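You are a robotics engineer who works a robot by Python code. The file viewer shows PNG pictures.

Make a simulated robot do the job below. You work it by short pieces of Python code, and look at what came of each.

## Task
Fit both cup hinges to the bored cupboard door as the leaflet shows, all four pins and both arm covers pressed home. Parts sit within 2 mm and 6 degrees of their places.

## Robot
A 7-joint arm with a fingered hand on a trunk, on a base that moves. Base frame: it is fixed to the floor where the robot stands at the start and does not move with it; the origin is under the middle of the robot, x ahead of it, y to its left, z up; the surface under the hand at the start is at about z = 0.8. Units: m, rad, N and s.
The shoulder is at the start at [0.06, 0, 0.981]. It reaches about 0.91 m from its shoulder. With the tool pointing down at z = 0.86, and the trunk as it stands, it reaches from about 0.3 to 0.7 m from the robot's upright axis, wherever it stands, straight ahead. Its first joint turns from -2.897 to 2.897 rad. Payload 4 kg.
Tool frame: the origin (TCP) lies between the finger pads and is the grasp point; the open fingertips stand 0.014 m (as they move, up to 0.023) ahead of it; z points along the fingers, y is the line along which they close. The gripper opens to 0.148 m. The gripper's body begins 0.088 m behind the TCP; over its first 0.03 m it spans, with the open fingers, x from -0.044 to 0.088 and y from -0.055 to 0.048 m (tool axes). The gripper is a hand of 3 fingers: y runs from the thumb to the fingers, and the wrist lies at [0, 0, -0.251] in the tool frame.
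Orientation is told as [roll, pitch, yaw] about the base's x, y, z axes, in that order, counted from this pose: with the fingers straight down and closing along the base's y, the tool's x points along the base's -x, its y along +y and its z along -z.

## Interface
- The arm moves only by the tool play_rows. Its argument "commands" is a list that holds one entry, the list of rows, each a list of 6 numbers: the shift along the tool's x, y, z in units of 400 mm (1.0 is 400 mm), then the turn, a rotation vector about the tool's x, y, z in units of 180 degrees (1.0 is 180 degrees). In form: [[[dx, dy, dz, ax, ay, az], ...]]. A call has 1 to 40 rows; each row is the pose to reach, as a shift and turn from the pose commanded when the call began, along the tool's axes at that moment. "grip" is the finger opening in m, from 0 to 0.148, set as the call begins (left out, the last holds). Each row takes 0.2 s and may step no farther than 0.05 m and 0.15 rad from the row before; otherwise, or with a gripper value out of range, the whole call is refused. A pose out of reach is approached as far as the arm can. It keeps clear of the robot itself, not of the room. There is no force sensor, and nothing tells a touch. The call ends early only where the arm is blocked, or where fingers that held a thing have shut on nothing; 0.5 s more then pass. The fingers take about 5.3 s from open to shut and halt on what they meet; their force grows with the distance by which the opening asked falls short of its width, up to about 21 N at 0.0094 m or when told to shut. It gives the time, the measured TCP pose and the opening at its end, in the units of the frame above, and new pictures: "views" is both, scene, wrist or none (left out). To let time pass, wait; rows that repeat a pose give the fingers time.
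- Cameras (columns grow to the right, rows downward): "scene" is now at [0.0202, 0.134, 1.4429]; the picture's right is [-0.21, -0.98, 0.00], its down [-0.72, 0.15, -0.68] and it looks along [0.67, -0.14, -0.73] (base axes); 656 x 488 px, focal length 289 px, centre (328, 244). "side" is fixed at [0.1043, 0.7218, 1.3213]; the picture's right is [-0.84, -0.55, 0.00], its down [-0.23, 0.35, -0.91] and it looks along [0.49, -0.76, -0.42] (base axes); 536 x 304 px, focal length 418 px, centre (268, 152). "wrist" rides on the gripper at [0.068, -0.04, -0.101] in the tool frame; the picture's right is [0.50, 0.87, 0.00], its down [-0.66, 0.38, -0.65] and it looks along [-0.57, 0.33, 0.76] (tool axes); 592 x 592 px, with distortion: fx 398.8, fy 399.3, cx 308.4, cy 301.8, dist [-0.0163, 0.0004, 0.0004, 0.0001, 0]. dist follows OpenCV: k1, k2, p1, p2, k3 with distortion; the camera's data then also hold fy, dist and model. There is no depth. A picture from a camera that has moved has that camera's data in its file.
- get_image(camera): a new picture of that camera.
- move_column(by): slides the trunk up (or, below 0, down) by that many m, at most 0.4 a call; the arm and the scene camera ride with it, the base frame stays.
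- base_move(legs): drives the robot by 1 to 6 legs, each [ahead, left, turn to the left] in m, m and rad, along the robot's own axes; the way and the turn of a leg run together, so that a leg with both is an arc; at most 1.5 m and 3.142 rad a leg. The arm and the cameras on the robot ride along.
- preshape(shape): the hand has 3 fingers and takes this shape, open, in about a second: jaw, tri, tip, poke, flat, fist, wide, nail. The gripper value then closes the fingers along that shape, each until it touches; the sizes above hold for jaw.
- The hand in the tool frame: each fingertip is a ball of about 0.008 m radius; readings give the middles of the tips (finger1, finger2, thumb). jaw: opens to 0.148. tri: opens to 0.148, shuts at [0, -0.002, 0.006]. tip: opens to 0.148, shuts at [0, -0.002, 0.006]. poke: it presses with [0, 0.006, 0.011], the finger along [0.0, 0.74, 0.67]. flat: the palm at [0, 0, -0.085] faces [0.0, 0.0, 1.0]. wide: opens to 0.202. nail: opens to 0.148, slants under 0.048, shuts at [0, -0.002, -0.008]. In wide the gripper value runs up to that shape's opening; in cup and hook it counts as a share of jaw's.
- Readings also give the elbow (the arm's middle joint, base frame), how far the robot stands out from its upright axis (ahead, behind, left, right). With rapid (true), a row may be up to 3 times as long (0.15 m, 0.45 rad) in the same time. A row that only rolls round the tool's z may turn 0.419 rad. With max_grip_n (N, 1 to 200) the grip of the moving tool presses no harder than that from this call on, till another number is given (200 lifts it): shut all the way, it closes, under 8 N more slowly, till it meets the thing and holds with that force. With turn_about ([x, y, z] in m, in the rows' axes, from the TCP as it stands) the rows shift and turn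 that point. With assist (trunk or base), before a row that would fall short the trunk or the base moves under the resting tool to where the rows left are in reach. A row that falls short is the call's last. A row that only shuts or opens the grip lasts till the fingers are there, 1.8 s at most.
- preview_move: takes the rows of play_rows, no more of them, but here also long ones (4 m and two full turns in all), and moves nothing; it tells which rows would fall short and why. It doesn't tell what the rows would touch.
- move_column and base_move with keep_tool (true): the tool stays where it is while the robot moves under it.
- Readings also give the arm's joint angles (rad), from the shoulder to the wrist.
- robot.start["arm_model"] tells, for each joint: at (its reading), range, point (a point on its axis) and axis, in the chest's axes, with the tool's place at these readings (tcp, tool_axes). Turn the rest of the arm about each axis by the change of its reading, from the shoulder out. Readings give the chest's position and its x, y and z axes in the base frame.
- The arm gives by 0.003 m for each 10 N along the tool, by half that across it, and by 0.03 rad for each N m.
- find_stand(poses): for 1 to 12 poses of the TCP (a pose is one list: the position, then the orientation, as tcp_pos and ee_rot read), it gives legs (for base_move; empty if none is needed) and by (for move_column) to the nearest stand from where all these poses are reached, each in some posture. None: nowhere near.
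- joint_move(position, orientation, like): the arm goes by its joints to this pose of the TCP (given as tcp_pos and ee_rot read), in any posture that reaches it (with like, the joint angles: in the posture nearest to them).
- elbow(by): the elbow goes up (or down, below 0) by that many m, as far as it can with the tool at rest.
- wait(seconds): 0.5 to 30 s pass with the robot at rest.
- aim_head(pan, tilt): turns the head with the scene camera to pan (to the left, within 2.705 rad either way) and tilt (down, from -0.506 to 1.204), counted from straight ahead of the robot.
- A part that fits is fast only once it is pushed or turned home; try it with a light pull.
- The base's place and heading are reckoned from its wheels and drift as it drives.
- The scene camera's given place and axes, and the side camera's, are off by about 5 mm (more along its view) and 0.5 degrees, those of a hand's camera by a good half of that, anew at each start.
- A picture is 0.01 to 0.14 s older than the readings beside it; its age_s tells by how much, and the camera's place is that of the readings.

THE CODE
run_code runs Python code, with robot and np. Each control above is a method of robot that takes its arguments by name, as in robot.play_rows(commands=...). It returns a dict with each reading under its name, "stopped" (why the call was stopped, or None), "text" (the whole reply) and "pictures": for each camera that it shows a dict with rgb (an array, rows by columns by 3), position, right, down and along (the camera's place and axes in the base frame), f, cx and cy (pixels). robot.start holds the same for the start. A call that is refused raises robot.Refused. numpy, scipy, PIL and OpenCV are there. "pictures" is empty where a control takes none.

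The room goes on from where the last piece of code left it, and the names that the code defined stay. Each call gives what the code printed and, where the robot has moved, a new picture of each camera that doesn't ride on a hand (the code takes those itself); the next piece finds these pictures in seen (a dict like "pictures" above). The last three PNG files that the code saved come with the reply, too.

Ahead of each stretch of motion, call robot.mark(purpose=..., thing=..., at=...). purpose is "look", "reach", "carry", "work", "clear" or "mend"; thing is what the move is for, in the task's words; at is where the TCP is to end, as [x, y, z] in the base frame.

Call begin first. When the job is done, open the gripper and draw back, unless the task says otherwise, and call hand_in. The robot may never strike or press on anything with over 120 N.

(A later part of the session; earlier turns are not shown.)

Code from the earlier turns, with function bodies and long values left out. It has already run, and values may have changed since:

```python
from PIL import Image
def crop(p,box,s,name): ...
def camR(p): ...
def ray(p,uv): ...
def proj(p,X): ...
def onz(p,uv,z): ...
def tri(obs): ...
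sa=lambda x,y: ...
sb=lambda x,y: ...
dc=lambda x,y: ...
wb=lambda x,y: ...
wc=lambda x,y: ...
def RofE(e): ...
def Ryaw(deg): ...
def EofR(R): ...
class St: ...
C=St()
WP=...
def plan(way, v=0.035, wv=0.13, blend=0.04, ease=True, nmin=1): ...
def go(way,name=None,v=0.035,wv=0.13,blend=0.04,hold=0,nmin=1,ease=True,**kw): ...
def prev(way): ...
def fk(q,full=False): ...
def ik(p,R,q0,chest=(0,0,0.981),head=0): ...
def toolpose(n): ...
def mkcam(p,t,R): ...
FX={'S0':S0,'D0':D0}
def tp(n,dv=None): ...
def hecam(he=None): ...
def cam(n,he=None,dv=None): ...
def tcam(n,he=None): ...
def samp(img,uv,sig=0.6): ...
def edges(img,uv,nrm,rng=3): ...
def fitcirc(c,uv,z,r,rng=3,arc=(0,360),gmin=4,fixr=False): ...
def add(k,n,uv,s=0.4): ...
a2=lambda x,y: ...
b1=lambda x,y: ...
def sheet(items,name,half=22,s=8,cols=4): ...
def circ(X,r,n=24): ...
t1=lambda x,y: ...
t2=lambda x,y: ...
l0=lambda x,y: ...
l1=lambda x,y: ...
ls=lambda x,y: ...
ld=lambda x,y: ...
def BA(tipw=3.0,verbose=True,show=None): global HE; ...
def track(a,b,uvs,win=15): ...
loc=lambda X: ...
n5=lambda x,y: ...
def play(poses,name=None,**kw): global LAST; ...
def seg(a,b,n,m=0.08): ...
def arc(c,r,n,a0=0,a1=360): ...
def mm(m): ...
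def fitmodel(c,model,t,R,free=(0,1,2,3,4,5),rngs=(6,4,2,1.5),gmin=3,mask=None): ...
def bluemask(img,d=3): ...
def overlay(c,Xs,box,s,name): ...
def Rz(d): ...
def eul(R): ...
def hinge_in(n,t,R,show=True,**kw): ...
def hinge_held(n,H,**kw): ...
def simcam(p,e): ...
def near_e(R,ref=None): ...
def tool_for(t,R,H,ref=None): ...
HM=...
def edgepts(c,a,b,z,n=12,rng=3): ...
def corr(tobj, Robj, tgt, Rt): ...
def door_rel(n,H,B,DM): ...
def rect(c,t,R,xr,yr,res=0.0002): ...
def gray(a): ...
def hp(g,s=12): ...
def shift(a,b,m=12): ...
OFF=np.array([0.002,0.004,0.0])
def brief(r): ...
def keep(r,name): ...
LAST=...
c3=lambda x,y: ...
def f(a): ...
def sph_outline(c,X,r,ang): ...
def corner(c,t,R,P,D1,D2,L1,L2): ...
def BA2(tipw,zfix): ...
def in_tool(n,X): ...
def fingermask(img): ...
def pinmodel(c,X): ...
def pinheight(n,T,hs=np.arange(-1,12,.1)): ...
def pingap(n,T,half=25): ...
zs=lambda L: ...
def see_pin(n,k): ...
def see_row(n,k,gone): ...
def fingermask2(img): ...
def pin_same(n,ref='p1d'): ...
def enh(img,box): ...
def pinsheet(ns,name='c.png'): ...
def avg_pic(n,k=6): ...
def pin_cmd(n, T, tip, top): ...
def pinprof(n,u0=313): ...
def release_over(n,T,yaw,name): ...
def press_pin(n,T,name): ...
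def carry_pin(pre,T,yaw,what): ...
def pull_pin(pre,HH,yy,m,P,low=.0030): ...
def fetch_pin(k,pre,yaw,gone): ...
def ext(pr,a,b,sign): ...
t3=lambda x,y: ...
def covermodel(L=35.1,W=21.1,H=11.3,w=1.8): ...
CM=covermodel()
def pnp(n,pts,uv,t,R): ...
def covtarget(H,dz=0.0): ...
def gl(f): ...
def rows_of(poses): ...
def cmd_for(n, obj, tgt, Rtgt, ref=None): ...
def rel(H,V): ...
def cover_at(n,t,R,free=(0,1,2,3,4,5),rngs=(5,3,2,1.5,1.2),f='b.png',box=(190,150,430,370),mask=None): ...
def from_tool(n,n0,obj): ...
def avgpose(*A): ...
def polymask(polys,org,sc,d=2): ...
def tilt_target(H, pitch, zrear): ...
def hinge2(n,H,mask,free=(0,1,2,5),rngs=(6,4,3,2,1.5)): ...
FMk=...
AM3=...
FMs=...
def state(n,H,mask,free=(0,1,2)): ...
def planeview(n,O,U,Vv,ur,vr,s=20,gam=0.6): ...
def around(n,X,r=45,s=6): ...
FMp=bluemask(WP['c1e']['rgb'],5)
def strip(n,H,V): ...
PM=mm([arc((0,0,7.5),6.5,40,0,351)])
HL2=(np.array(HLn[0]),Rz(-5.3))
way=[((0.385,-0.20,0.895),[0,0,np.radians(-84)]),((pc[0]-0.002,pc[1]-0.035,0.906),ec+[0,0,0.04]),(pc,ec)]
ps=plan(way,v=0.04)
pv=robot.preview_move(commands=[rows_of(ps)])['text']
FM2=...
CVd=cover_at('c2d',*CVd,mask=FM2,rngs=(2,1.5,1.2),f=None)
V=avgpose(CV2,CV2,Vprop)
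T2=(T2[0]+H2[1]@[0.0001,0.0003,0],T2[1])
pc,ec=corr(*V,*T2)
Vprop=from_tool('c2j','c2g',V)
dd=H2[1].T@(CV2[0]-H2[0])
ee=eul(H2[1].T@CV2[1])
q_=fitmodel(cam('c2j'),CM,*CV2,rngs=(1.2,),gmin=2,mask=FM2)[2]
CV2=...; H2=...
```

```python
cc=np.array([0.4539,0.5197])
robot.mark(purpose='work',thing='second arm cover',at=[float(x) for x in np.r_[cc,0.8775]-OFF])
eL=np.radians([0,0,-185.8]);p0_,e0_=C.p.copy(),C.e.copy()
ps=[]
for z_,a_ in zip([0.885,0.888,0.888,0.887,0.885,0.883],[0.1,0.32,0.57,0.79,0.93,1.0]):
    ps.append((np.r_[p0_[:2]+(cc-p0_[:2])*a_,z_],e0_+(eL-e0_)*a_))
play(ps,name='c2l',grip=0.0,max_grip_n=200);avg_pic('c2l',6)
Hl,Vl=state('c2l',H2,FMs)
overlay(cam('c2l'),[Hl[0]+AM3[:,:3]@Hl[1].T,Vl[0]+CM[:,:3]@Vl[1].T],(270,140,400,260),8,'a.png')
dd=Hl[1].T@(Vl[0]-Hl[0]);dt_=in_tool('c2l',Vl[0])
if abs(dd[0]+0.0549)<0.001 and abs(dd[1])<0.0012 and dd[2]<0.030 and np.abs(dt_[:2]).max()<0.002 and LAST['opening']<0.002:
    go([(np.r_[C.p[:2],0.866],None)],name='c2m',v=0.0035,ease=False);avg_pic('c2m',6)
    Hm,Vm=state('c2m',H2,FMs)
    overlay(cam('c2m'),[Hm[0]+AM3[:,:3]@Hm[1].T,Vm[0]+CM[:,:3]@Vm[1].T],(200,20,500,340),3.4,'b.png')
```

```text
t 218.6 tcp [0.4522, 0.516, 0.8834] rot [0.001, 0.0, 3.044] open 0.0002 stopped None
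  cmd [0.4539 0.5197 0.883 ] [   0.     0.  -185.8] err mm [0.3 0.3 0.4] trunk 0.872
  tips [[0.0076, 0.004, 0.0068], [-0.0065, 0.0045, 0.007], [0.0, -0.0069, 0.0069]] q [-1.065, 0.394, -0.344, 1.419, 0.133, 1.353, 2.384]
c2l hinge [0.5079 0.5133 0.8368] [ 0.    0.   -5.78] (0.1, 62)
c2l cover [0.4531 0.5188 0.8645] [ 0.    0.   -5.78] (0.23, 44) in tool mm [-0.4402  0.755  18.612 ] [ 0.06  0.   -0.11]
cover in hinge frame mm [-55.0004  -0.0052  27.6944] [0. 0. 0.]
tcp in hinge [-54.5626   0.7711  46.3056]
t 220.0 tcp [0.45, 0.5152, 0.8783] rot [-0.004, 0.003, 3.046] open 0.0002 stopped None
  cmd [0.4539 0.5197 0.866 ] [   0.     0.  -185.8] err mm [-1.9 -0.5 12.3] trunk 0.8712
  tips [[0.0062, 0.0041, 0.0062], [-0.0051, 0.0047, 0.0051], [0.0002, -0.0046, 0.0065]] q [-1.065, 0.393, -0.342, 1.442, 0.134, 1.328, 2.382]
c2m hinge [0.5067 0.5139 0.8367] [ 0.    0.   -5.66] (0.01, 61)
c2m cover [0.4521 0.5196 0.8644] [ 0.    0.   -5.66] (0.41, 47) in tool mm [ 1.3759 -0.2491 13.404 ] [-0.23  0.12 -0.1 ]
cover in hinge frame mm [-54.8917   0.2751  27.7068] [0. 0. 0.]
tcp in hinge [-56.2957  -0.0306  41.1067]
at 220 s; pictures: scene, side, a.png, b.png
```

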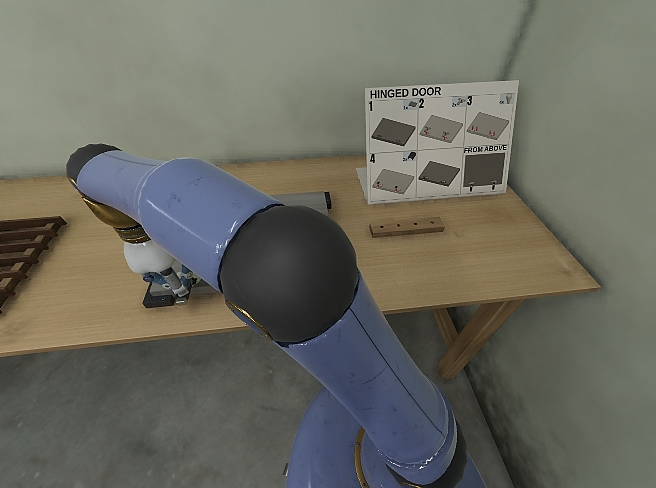

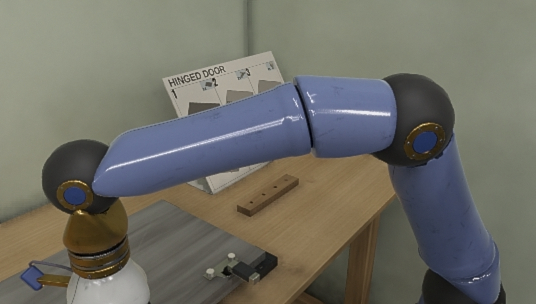

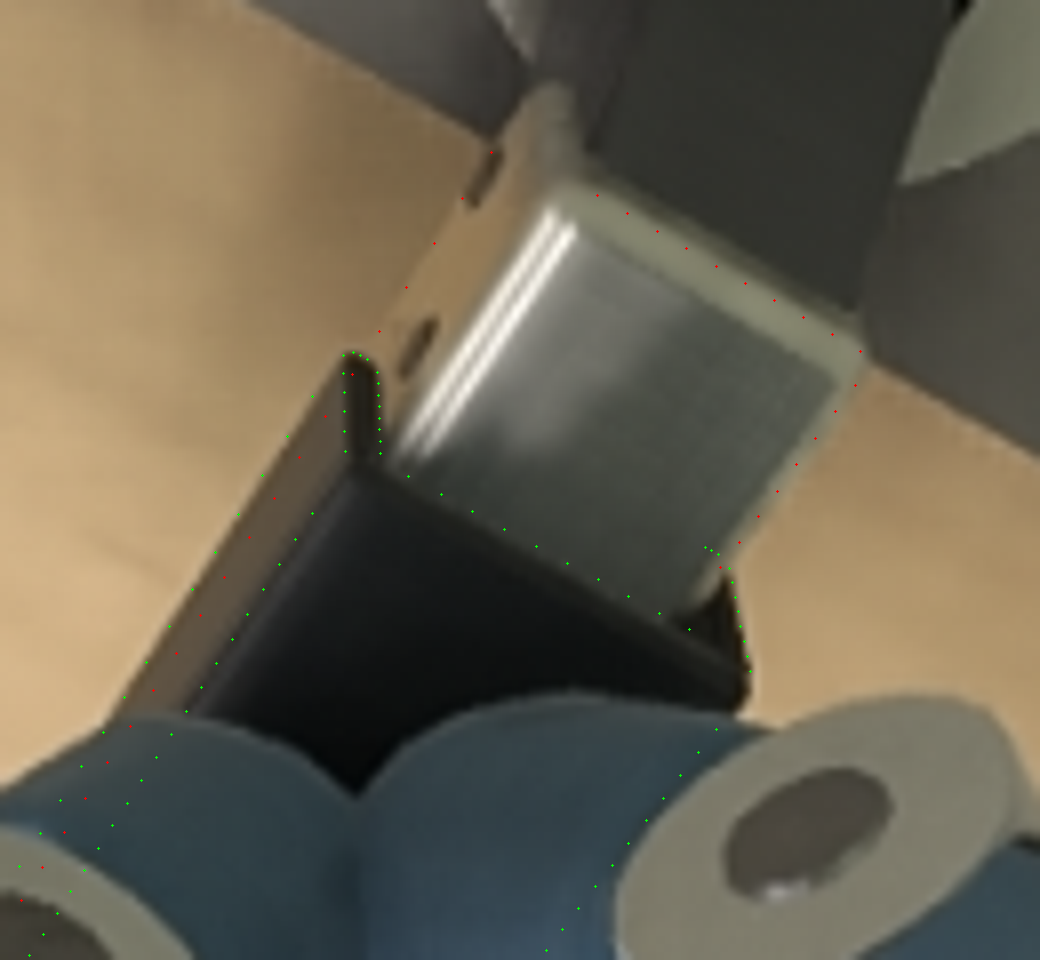

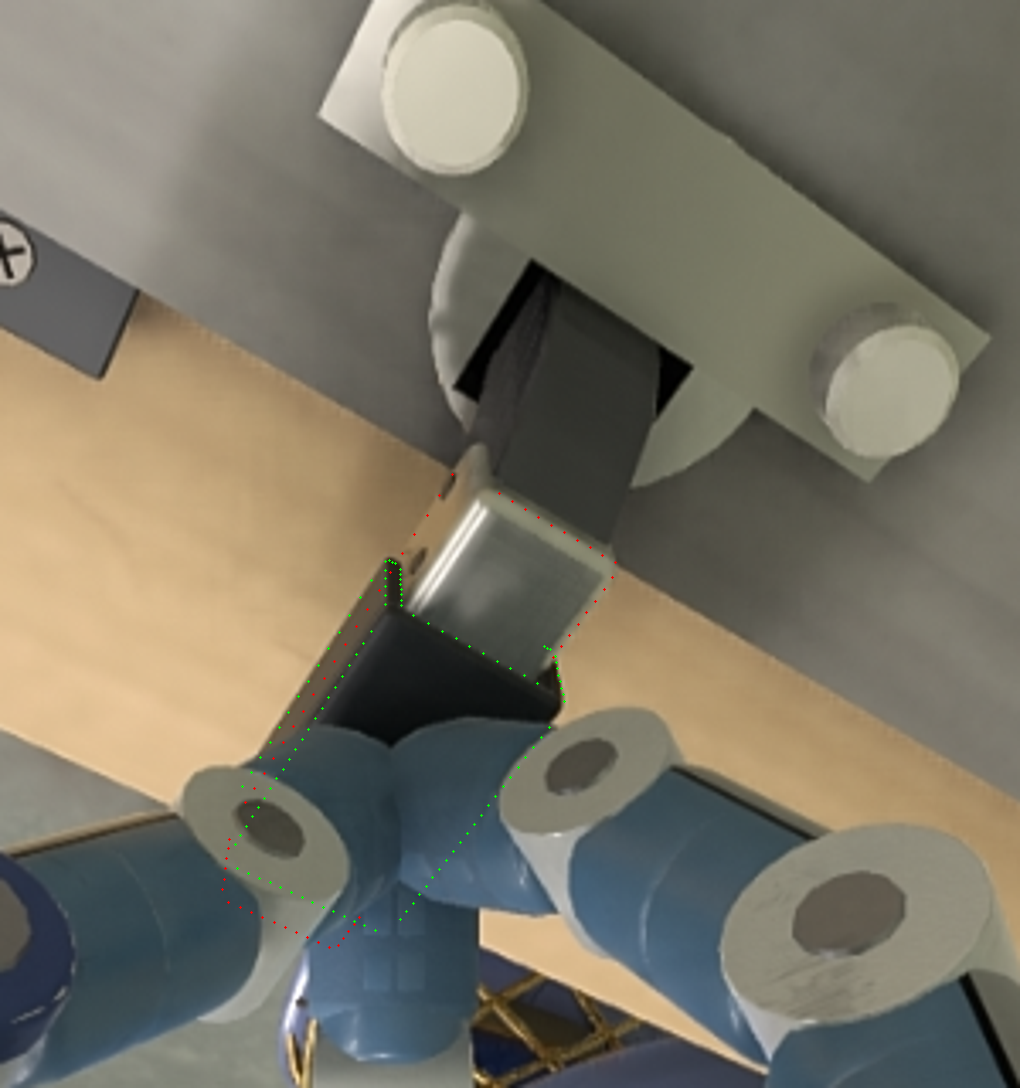

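```python
pp=np.r_[(np.array([0.4534,0.5193,0])+RofE(C.e)[:,1]*0.0058)[:2],0.8650];print(pp)
robot.mark(purpose='work',thing='second arm cover (light pull check)',at=[float(x) for x in pp+[0,0,0.0045]-OFF])
go([(np.r_[C.p[:2],0.8815],None)],v=0.009,ease=False)
a_=C.p.copy()
ps=[(np.r_[a_[:2]+(pp[:2]-a_[:2])*f_,z_],C.e.copy()) for f_,z_ in zip([.2,.4,.6,.8,.9,1,1,1,1],[.8825,.883,.883,.8825,.8815,.880,.876,.870,pp[2]])]
play(ps,name='c2o',grip=0.040);avg_pic('c2o',8)
Ho=hinge2('c2o',H2,FMk)
Vo=cover_at('c2o',*covtarget(Ho,0.0015),mask=FMk,rngs=(4,3,2,1.5,1.2),f=None);rel(Ho,Vo);strip('c2o',Ho,Vo)
overlay(cam('c2o'),[Ho[0]+AM3[:,:3]@Ho[1].T,Vo[0]+CM[:,:3]@Vo[1].T],(220,160,400,340),6,'a.png')
dt_=in_tool('c2o',Vo[0])
if abs(dt_[0])<0.0013 and abs(dt_[1]+0.0058)<0.0013 and dt_[2]<0.004:
    play([(C.p.copy(),C.e.copy())],name='c2p',grip=0.0,max_grip_n=3);avg_pic('c2p',4)
    Hp=hinge2('c2p',H2,FMp)
    Vp=cover_at('c2p',*covtarget(Hp,0.001),mask=FMp,rngs=(4,3,2,1.5,1.2),f=None);rel(Hp,Vp);strip('c2p',Hp,Vp)
    overlay(cam('c2p'),[Hp[0]+AM3[:,:3]@Hp[1].T,Vp[0]+CM[:,:3]@Vp[1].T],(220,160,400,340),6,'b.png')
    if LAST['opening']<0.031:
        go([(C.p+[0,0,0.0045],None)],name='c2r',v=0.0016,ease=False);avg_pic('c2r',6)
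        Hq=hinge2('c2r',H2,FMp)
        Vq=cover_at('c2r',*covtarget(Hq,0.003),mask=FMp,rngs=(5,4,3,2,1.5,1.2),f=None);rel(Hq,Vq);strip('c2r',Hq,Vq)
        overlay(cam('c2r'),[Hq[0]+AM3[:,:3]@Hq[1].T,Vq[0]+CM[:,:3]@Vq[1].T],(220,160,400,340),6,'c.png')
```

```text
[0.4528 0.5135 0.865 ]
t 220.8 tcp [0.4513, 0.5144, 0.8821] rot [0.001, 0.0, 3.045] open 0.0002 stopped None
  cmd [0.4539 0.5197 0.8815] [   0.     0.  -185.8] err mm [-0.6 -1.3  0.6] trunk 0.8714
  tips [[0.0062, 0.0041, 0.0062], [-0.0051, 0.0047, 0.0051], [-0.0004, -0.005, 0.0057]] q [-1.061, 0.393, -0.342, 1.424, 0.131, 1.349, 2.382]
t 222.9 tcp [0.4505, 0.5105, 0.8651] rot [0.002, 0.0, 3.045] open 0.0388 stopped None
  cmd [0.4528 0.5135 0.865 ] [   0.     0.  -185.8] err mm [-0.3  1.   0.1] trunk 0.8717
  tips [[0.0244, 0.0138, 0.0059], [-0.0236, 0.0139, 0.0061], [-0.0002, -0.0282, 0.0061]] q [-1.061, 0.386, -0.34, 1.485, 0.129, 1.295, 2.375]
c2o hinge [0.5072 0.5138 0.8349] [ 0.    0.   -5.77] (0.08, 58)
c2o cover [0.4526 0.5195 0.8623] [ 1.09  0.14 -6.81] (0.1, 102) in tool mm [-0.029  -5.5361  2.908 ] [ 1.18  0.13 -1.17]
cover in hinge frame mm [-54.9124   0.1439  27.3522] [ 1.09  0.14 -1.04]
c2o [-75.03 -79.85 -38.   -23.09] rear strip 4.82 front strip 14.91
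t 224.0 tcp [0.4508, 0.5104, 0.865] rot [0.001, 0.0, 3.045] open 0.0286 stopped None
  cmd [0.4528 0.5135 0.865 ] [   0.     0.  -185.8] err mm [-0.   0.9  0. ] trunk 0.8717
  tips [[0.019, 0.0123, 0.0058], [-0.0182, 0.0112, 0.0055], [0.0005, -0.0222, 0.0064]] q [-1.061, 0.386, -0.34, 1.485, 0.129, 1.295, 2.375]
c2p hinge [0.5068 0.5135 0.8365] [ 0.    0.   -6.01] (0.09, 61)
c2p cover [0.4523 0.5195 0.8638] [-0.46  0.42 -6.69] (0.1, 63) in tool mm [-0.5225 -5.577   1.2485] [-0.4   0.43 -1.05]
cover in hinge frame mm [-54.8696   0.287   27.3021] [-0.46  0.42 -0.68]
c2p [-75.03 -79.84 -37.92 -23.01] rear strip 4.81 front strip 14.91
t 225.1 tcp [0.4516, 0.508, 0.8683] rot [0.002, 0.0, 3.043] open 0.0273 stopped None
  cmd [0.4528 0.5135 0.8695] [   0.     0.  -185.8] err mm [ 0.8 -1.5 -1.2] trunk 0.8717
  tips [[0.019, 0.0123, 0.0058], [-0.0175, 0.0115, 0.0058], [0.0, -0.0228, 0.0061]] q [-1.061, 0.384, -0.34, 1.48, 0.127, 1.304, 2.377]
c2r hinge [0.5075 0.5129 0.8376] [ 0.    0.   -5.84] (0.09, 61)
c2r cover [0.4535 0.5187 0.8659] [-0.43  1.45 -6.56] (0.1, 69) in tool mm [ 0.2783 -5.5788  2.5745] [-0.32  1.49 -0.85]
cover in hinge frame mm [-54.3563   0.2902  28.3177] [-0.43  1.45 -0.72]
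c2r [-75.54 -80.59 -37.72 -22.73] rear strip 5.05 front strip 15.0
at 225 s; pictures: scene, side, a.png, b.png, c.png
```

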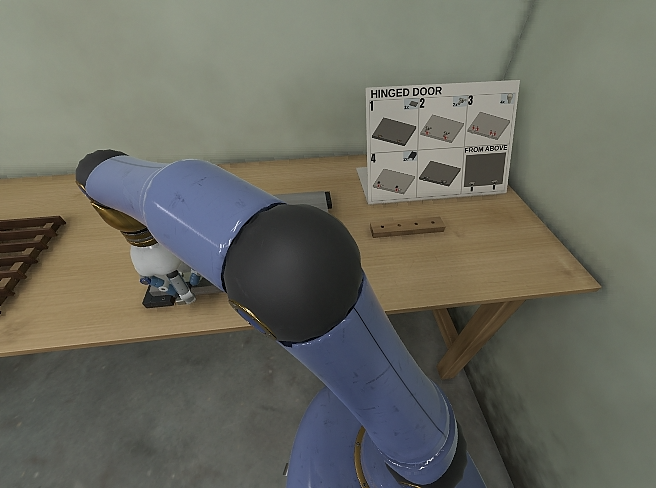

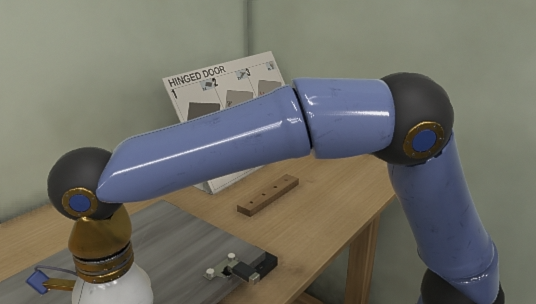

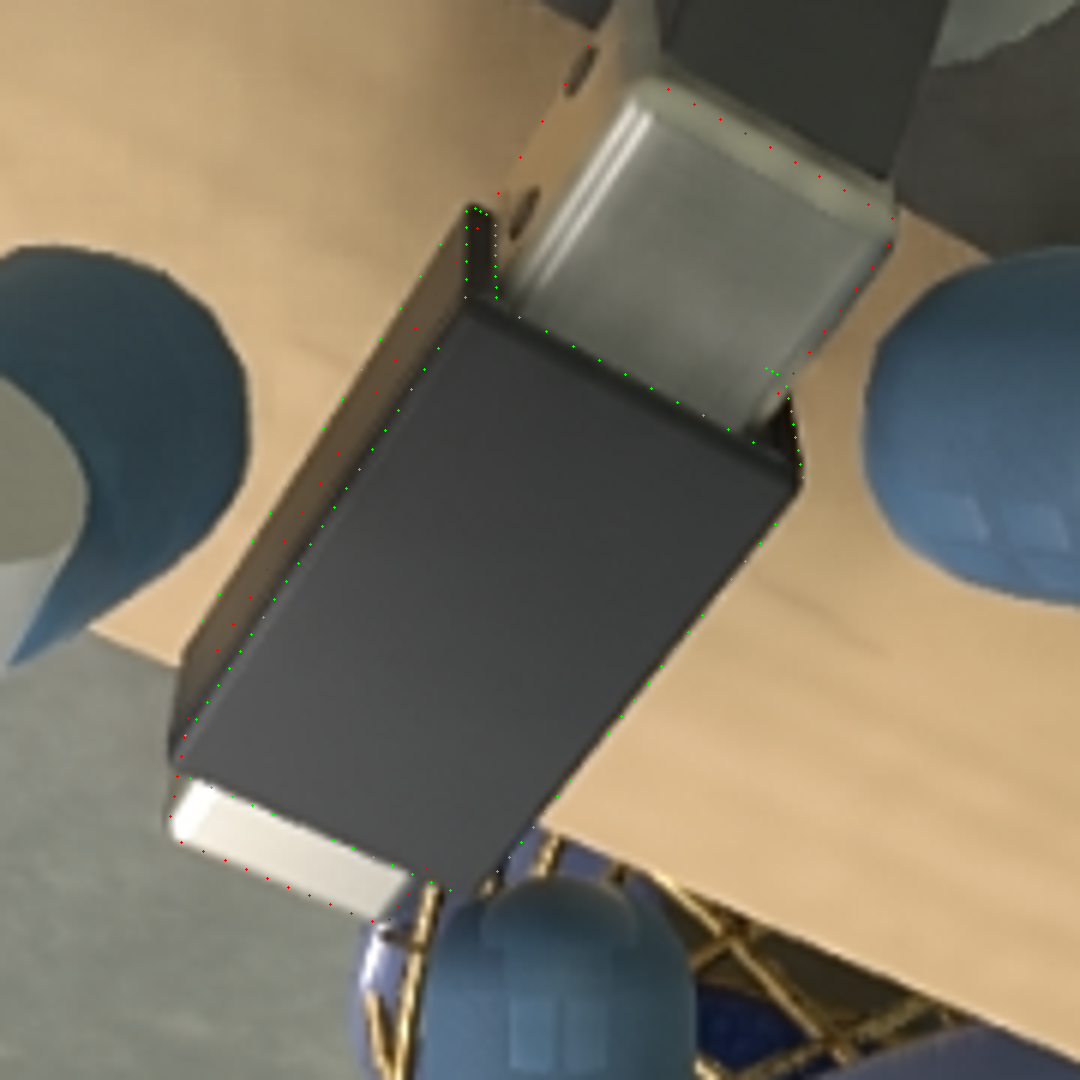

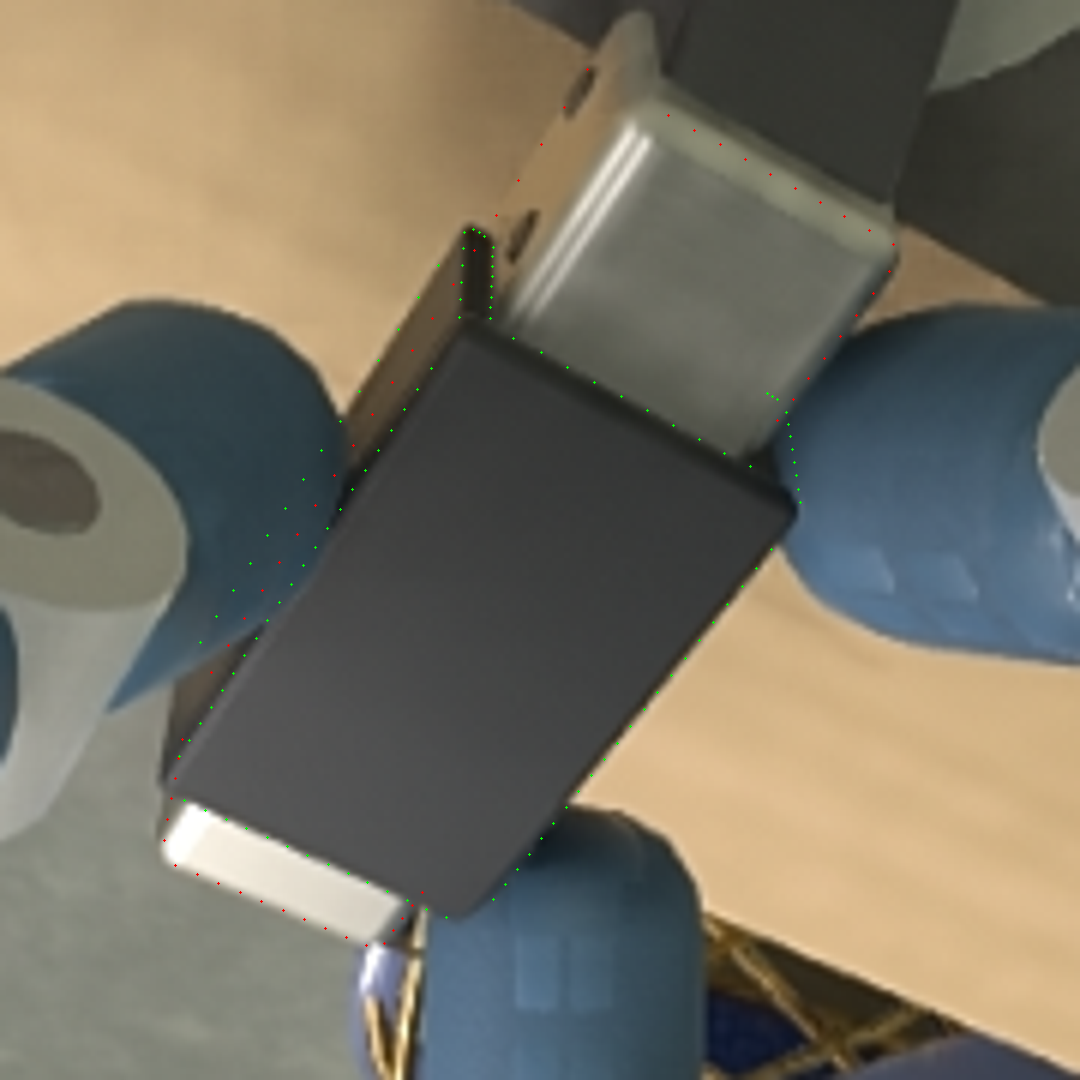

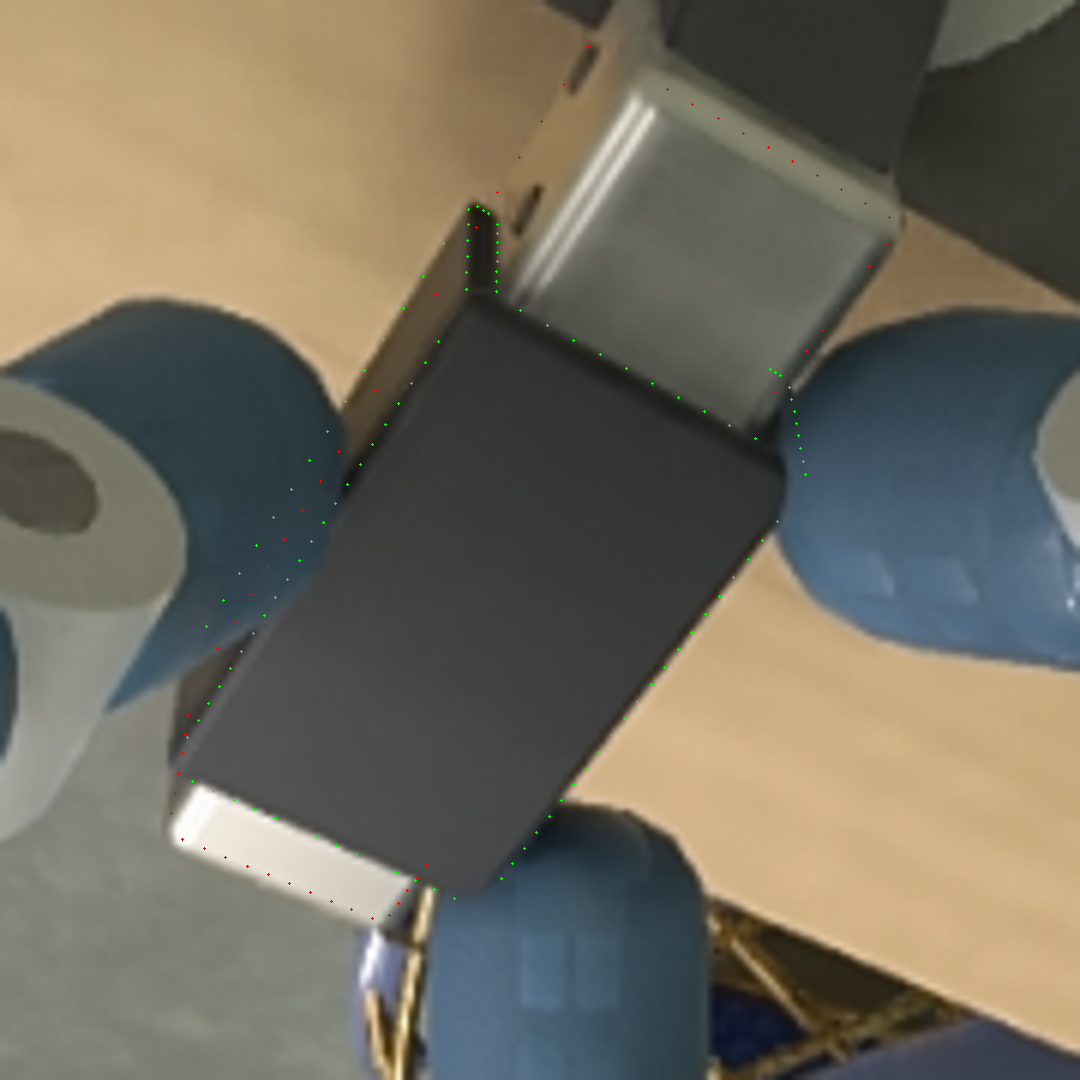

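```python
a_=C.p.copy();pend=np.array([0.40,0.50,1.02])
robot.mark(purpose='clear',thing='second arm cover',at=[float(x) for x in pend-OFF])
play([(a_+[dx,0,dz],C.e.copy()) for dx,dz in [(0,0),(0,0),(0,0.002),(0,0.009),(-0.001,0.019)]],name='c2s',grip=0.046);avg_pic('c2s',8)
Hs=hinge2('c2s',H2,FMk)
Vs=cover_at('c2s',*covtarget(Hs,0.001),mask=FMk,rngs=(4,3,2,1.5,1.2),f=None);rel(Hs,Vs);strip('c2s',Hs,Vs)
overlay(cam('c2s'),[Hs[0]+np.vstack([AM3,HM[:66]])[:,:3]@Hs[1].T,Vs[0]+CM[:,:3]@Vs[1].T],(200,0,490,300),3.6,'a.png')
ims=[]
for n_ in ['c2f','c2l','c2o','c2s']:
    Hh=hinge2(n_,H2,FM2 if n_=='c2f' else FMk);row=[]
    for sg in (1,-1):
        T_=Hh[0]+Hh[1]@[0,sg*0.026,0]
        t_,R_,q_=fitmodel(cam(n_),PM,T_,np.eye(3),free=(0,1,2),rngs=(2,1.5,1.2),gmin=2)
        print('  pin',sg,Hh[1].T@(t_-T_)*1e3,q_)
        row.append(rect(cam(n_),T_+[0,0,0.0083],Hh[1],(-0.012,0.012),(-0.012,0.012),res=0.00009))
    ims.append(np.vstack(row))
Image.fromarray(np.hstack(ims)).save('b.png')
```

```text
t 227.5 tcp [0.4499, 0.5076, 0.8897] rot [0.001, 0.0, 3.045] open 0.0456 stopped None
  cmd [0.4518 0.5135 0.8885] [   0.     0.  -185.8] err mm [ 0.1 -1.9  1.2] trunk 0.8717
  tips [[0.0263, 0.0154, 0.0055], [-0.0274, 0.0146, 0.0063], [-0.0008, -0.0307, 0.0061]] q [-1.059, 0.37, -0.342, 1.435, 0.122, 1.36, 2.381]
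c2s hinge [0.5068 0.513  0.8377] [ 0.    0.   -6.23] (0.09, 55)
c2s cover [0.4528 0.5196 0.8662] [-1.44 -0.57 -7.08] (0.1, 91) in tool mm [ 1.3809 -7.5426 23.5889] [-1.36 -0.51 -1.51]
cover in hinge frame mm [-54.4332   0.7285  28.536 ] [-1.44 -0.57 -0.85]
c2s [-74.66 -79.94 -37.91 -23.24] rear strip 5.28 front strip 14.67
c2f hinge [0.5069 0.514  0.8379] [ 0.    0.   -5.82] (0.08, 52)
  pin 1 [ 1.0163 -1.9169 -7.0359] (0.18, 34)
  pin -1 [ 0.9748 -1.6288 -2.1434] (0.09, 31)
c2l hinge [0.5079 0.5133 0.8368] [ 0.    0.   -5.78] (0.1, 62)
  pin 1 [-0.0418 -0.3334  0.587 ] (0.09, 40)
  pin -1 [ 0.3735 -0.452   0.0045] (0.1, 40)
c2o hinge [0.5072 0.5138 0.8349] [ 0.    0.   -5.77] (0.08, 58)
  pin 1 [ 0.3382 -0.0743 -0.6286] (0.31, 36)
  pin -1 [ 0.137  -0.4446  0.3392] (0.11, 39)
c2s hinge [0.5068 0.513  0.8377] [ 0.    0.   -6.23] (0.09, 55)
  pin 1 [-0.4356 -0.2139  0.6858] (0.12, 38)
  pin -1 [ 0.4362 -0.31    0.1649] (0.11, 40)
at 228 s; pictures: scene, side, a.png, b.png
```

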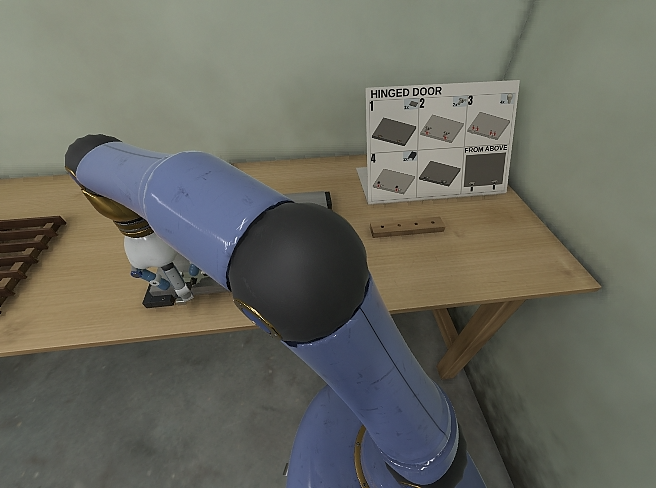

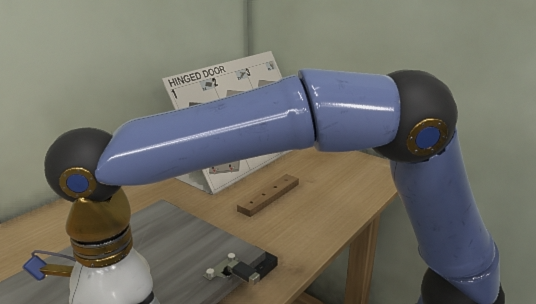

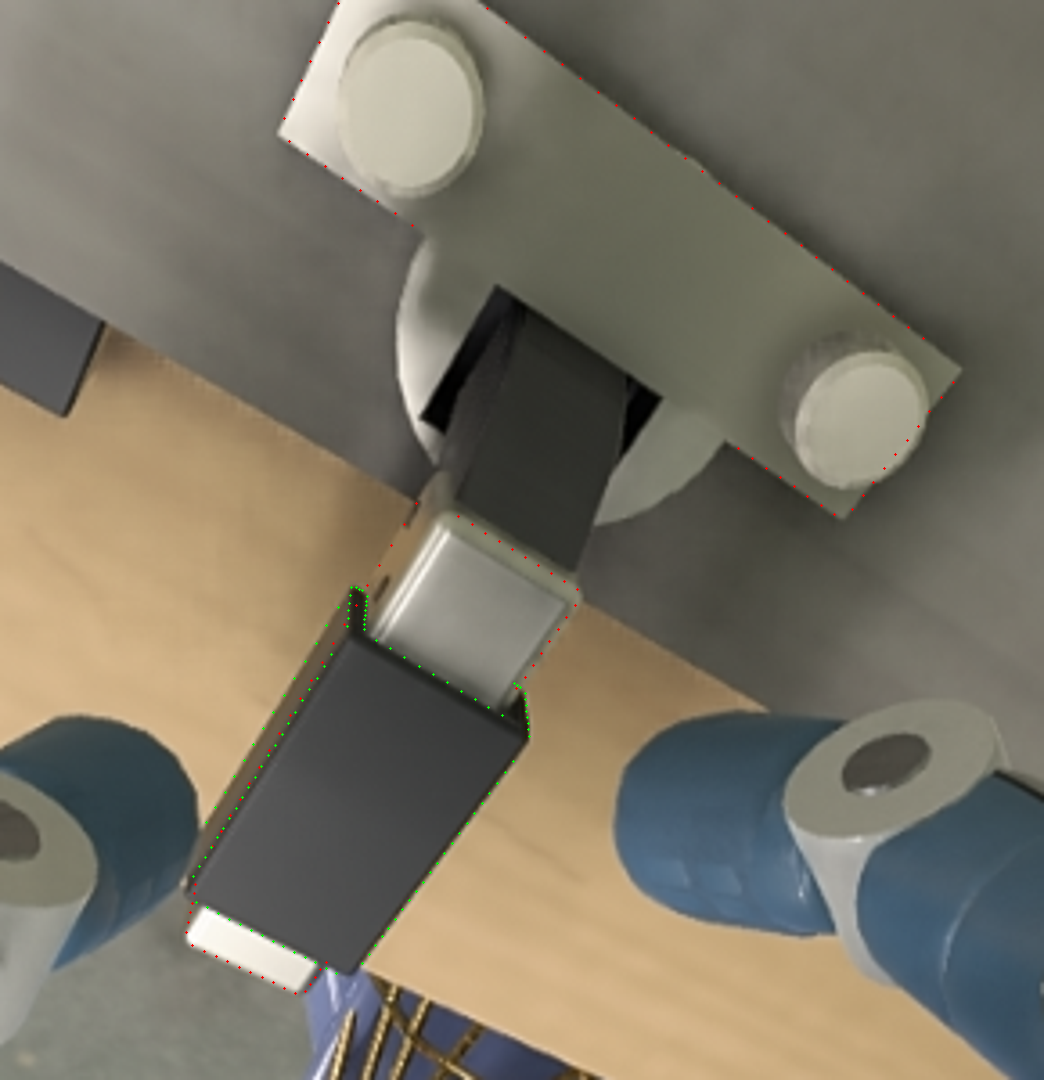

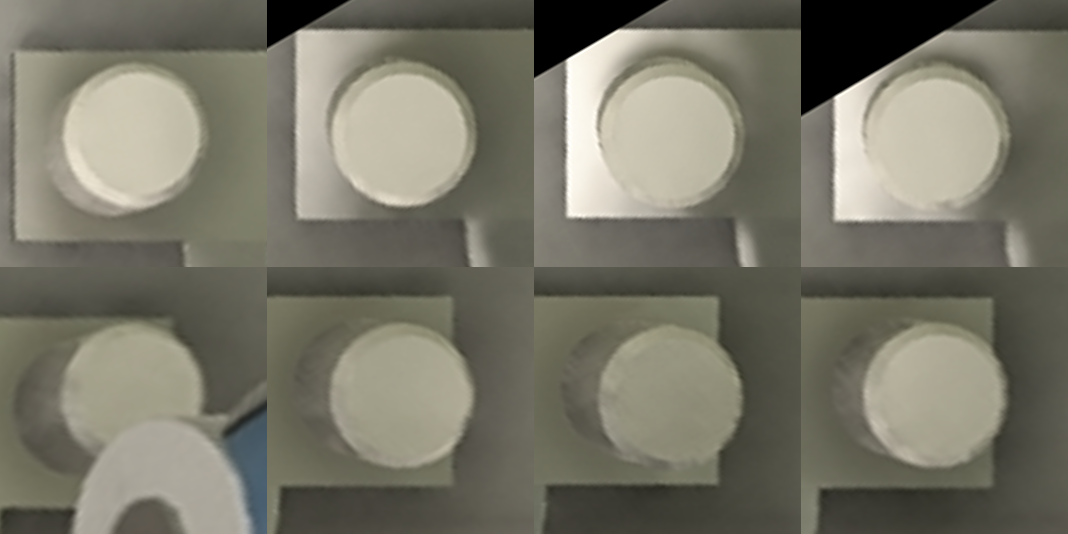

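```python
pend=np.array([0.40,0.47,1.02])
robot.mark(purpose='clear',thing='cupboard door',at=[float(x) for x in pend-OFF])
ps=plan([(C.p+[-0.003,0,0.04],None),(pend,None)],v=0.04)
pv=robot.preview_move(commands=[rows_of(ps)])['text'];print(pv);assert pv.startswith('every row')
play(ps,name='end',grip=0.08)
crop(WP['end'],(0,0,592,592),1.6,'a.png')
d_=np.mean([robot.get_image(camera='side')['pictures']['side']['rgb'].astype(float) for i in range(5)],0).astype('uint8')
crop(d_,(170,220,300,304),8,'b.png')
Image.fromarray(np.vstack([FX['D0']['rgb'],d_])).resize((1072,1216)).save('c.png')
```

```text
every row is in reach
fingertips at the last pose, as now bent (base frame): [[0.424, 0.448, 1.015], [0.37, 0.454, 1.015], [0.401, 0.497, 1.014]]
t 229.2 tcp [0.3993, 0.4666, 1.0207] rot [0.001, 0.0, 3.045] open 0.0789 stopped None
  cmd [0.4  0.47 1.02] [   0.     0.  -185.8] err mm [1.3 0.6 0.7] trunk 0.8717
  tips [[0.0408, 0.0242, 0.0062], [-0.041, 0.0243, 0.0057], [-0.0004, -0.0485, 0.0062]] q [-1.1, 0.173, -0.33, 1.29, 0.054, 1.688, 2.447]
at 229 s; pictures: scene, side, a.png, b.png, c.png
```

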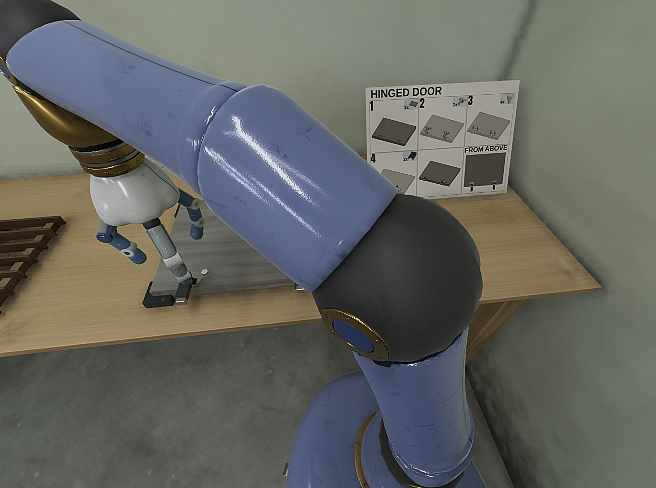

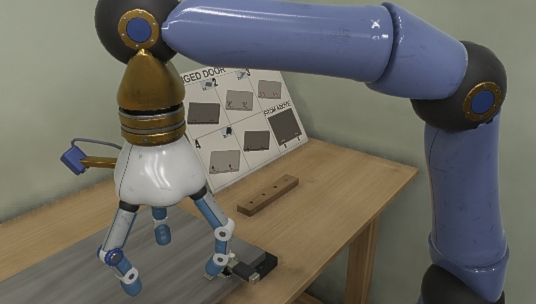

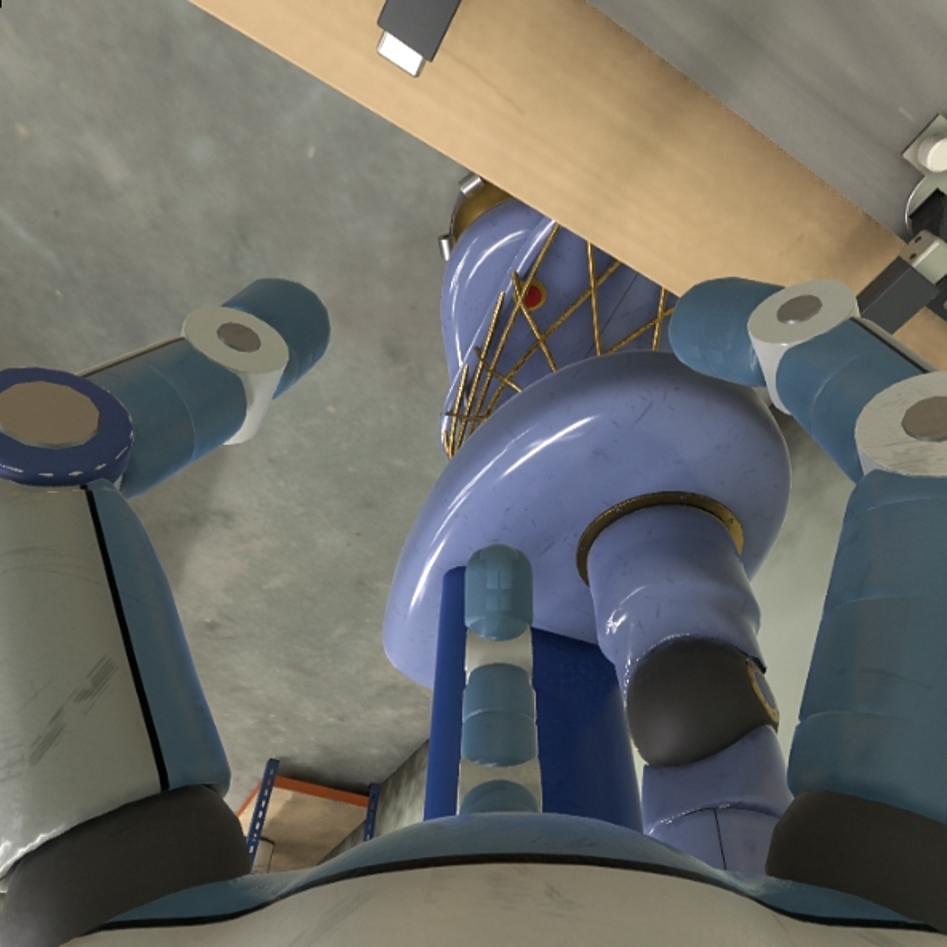

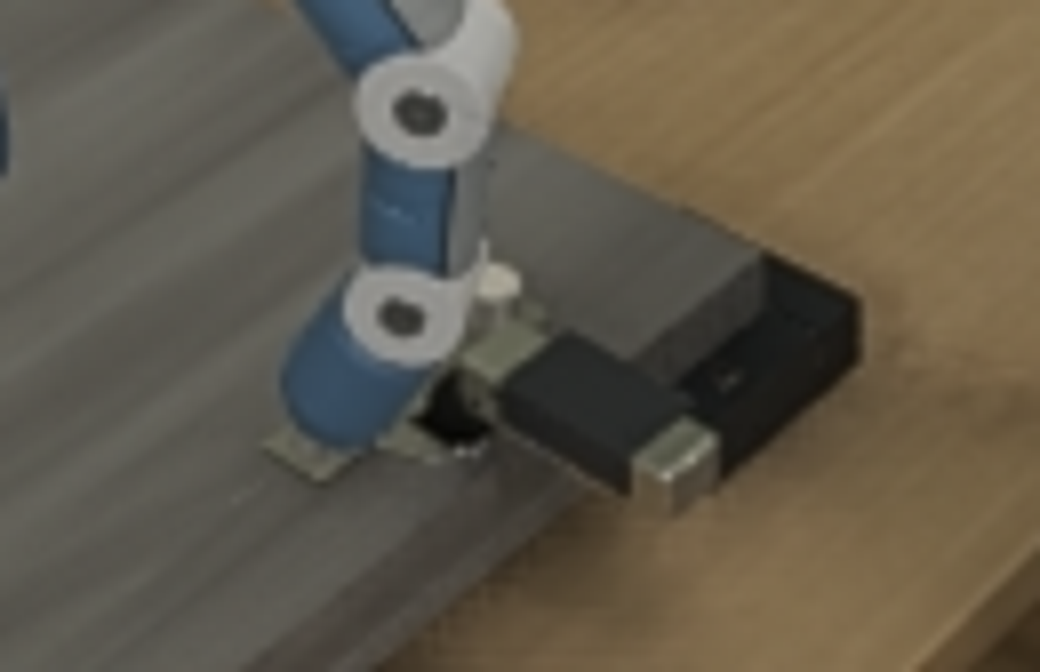

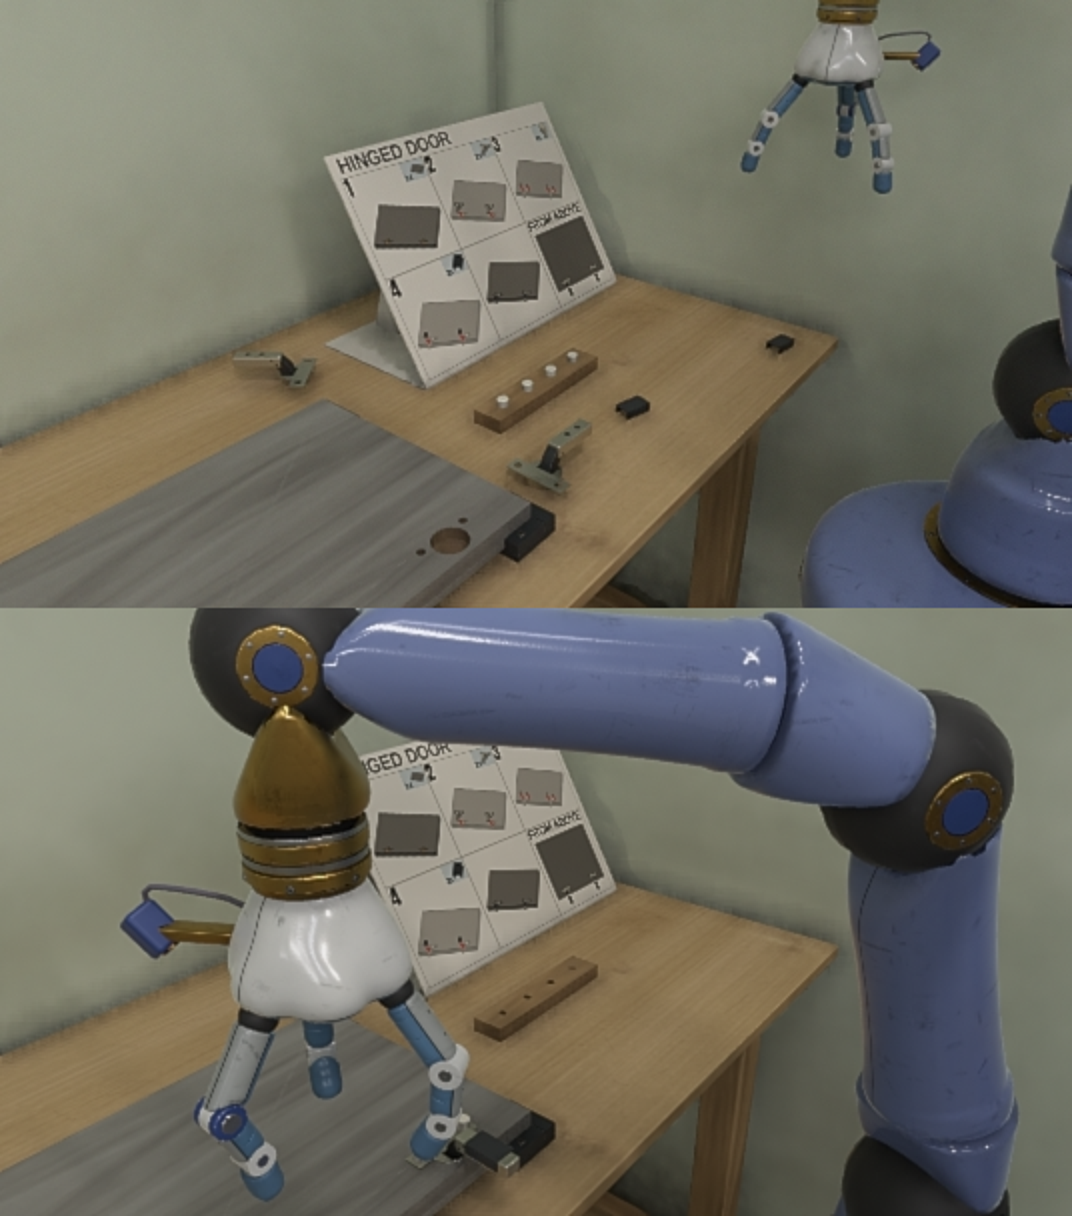

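Request:
hand_in()

```text
Handed in.
```

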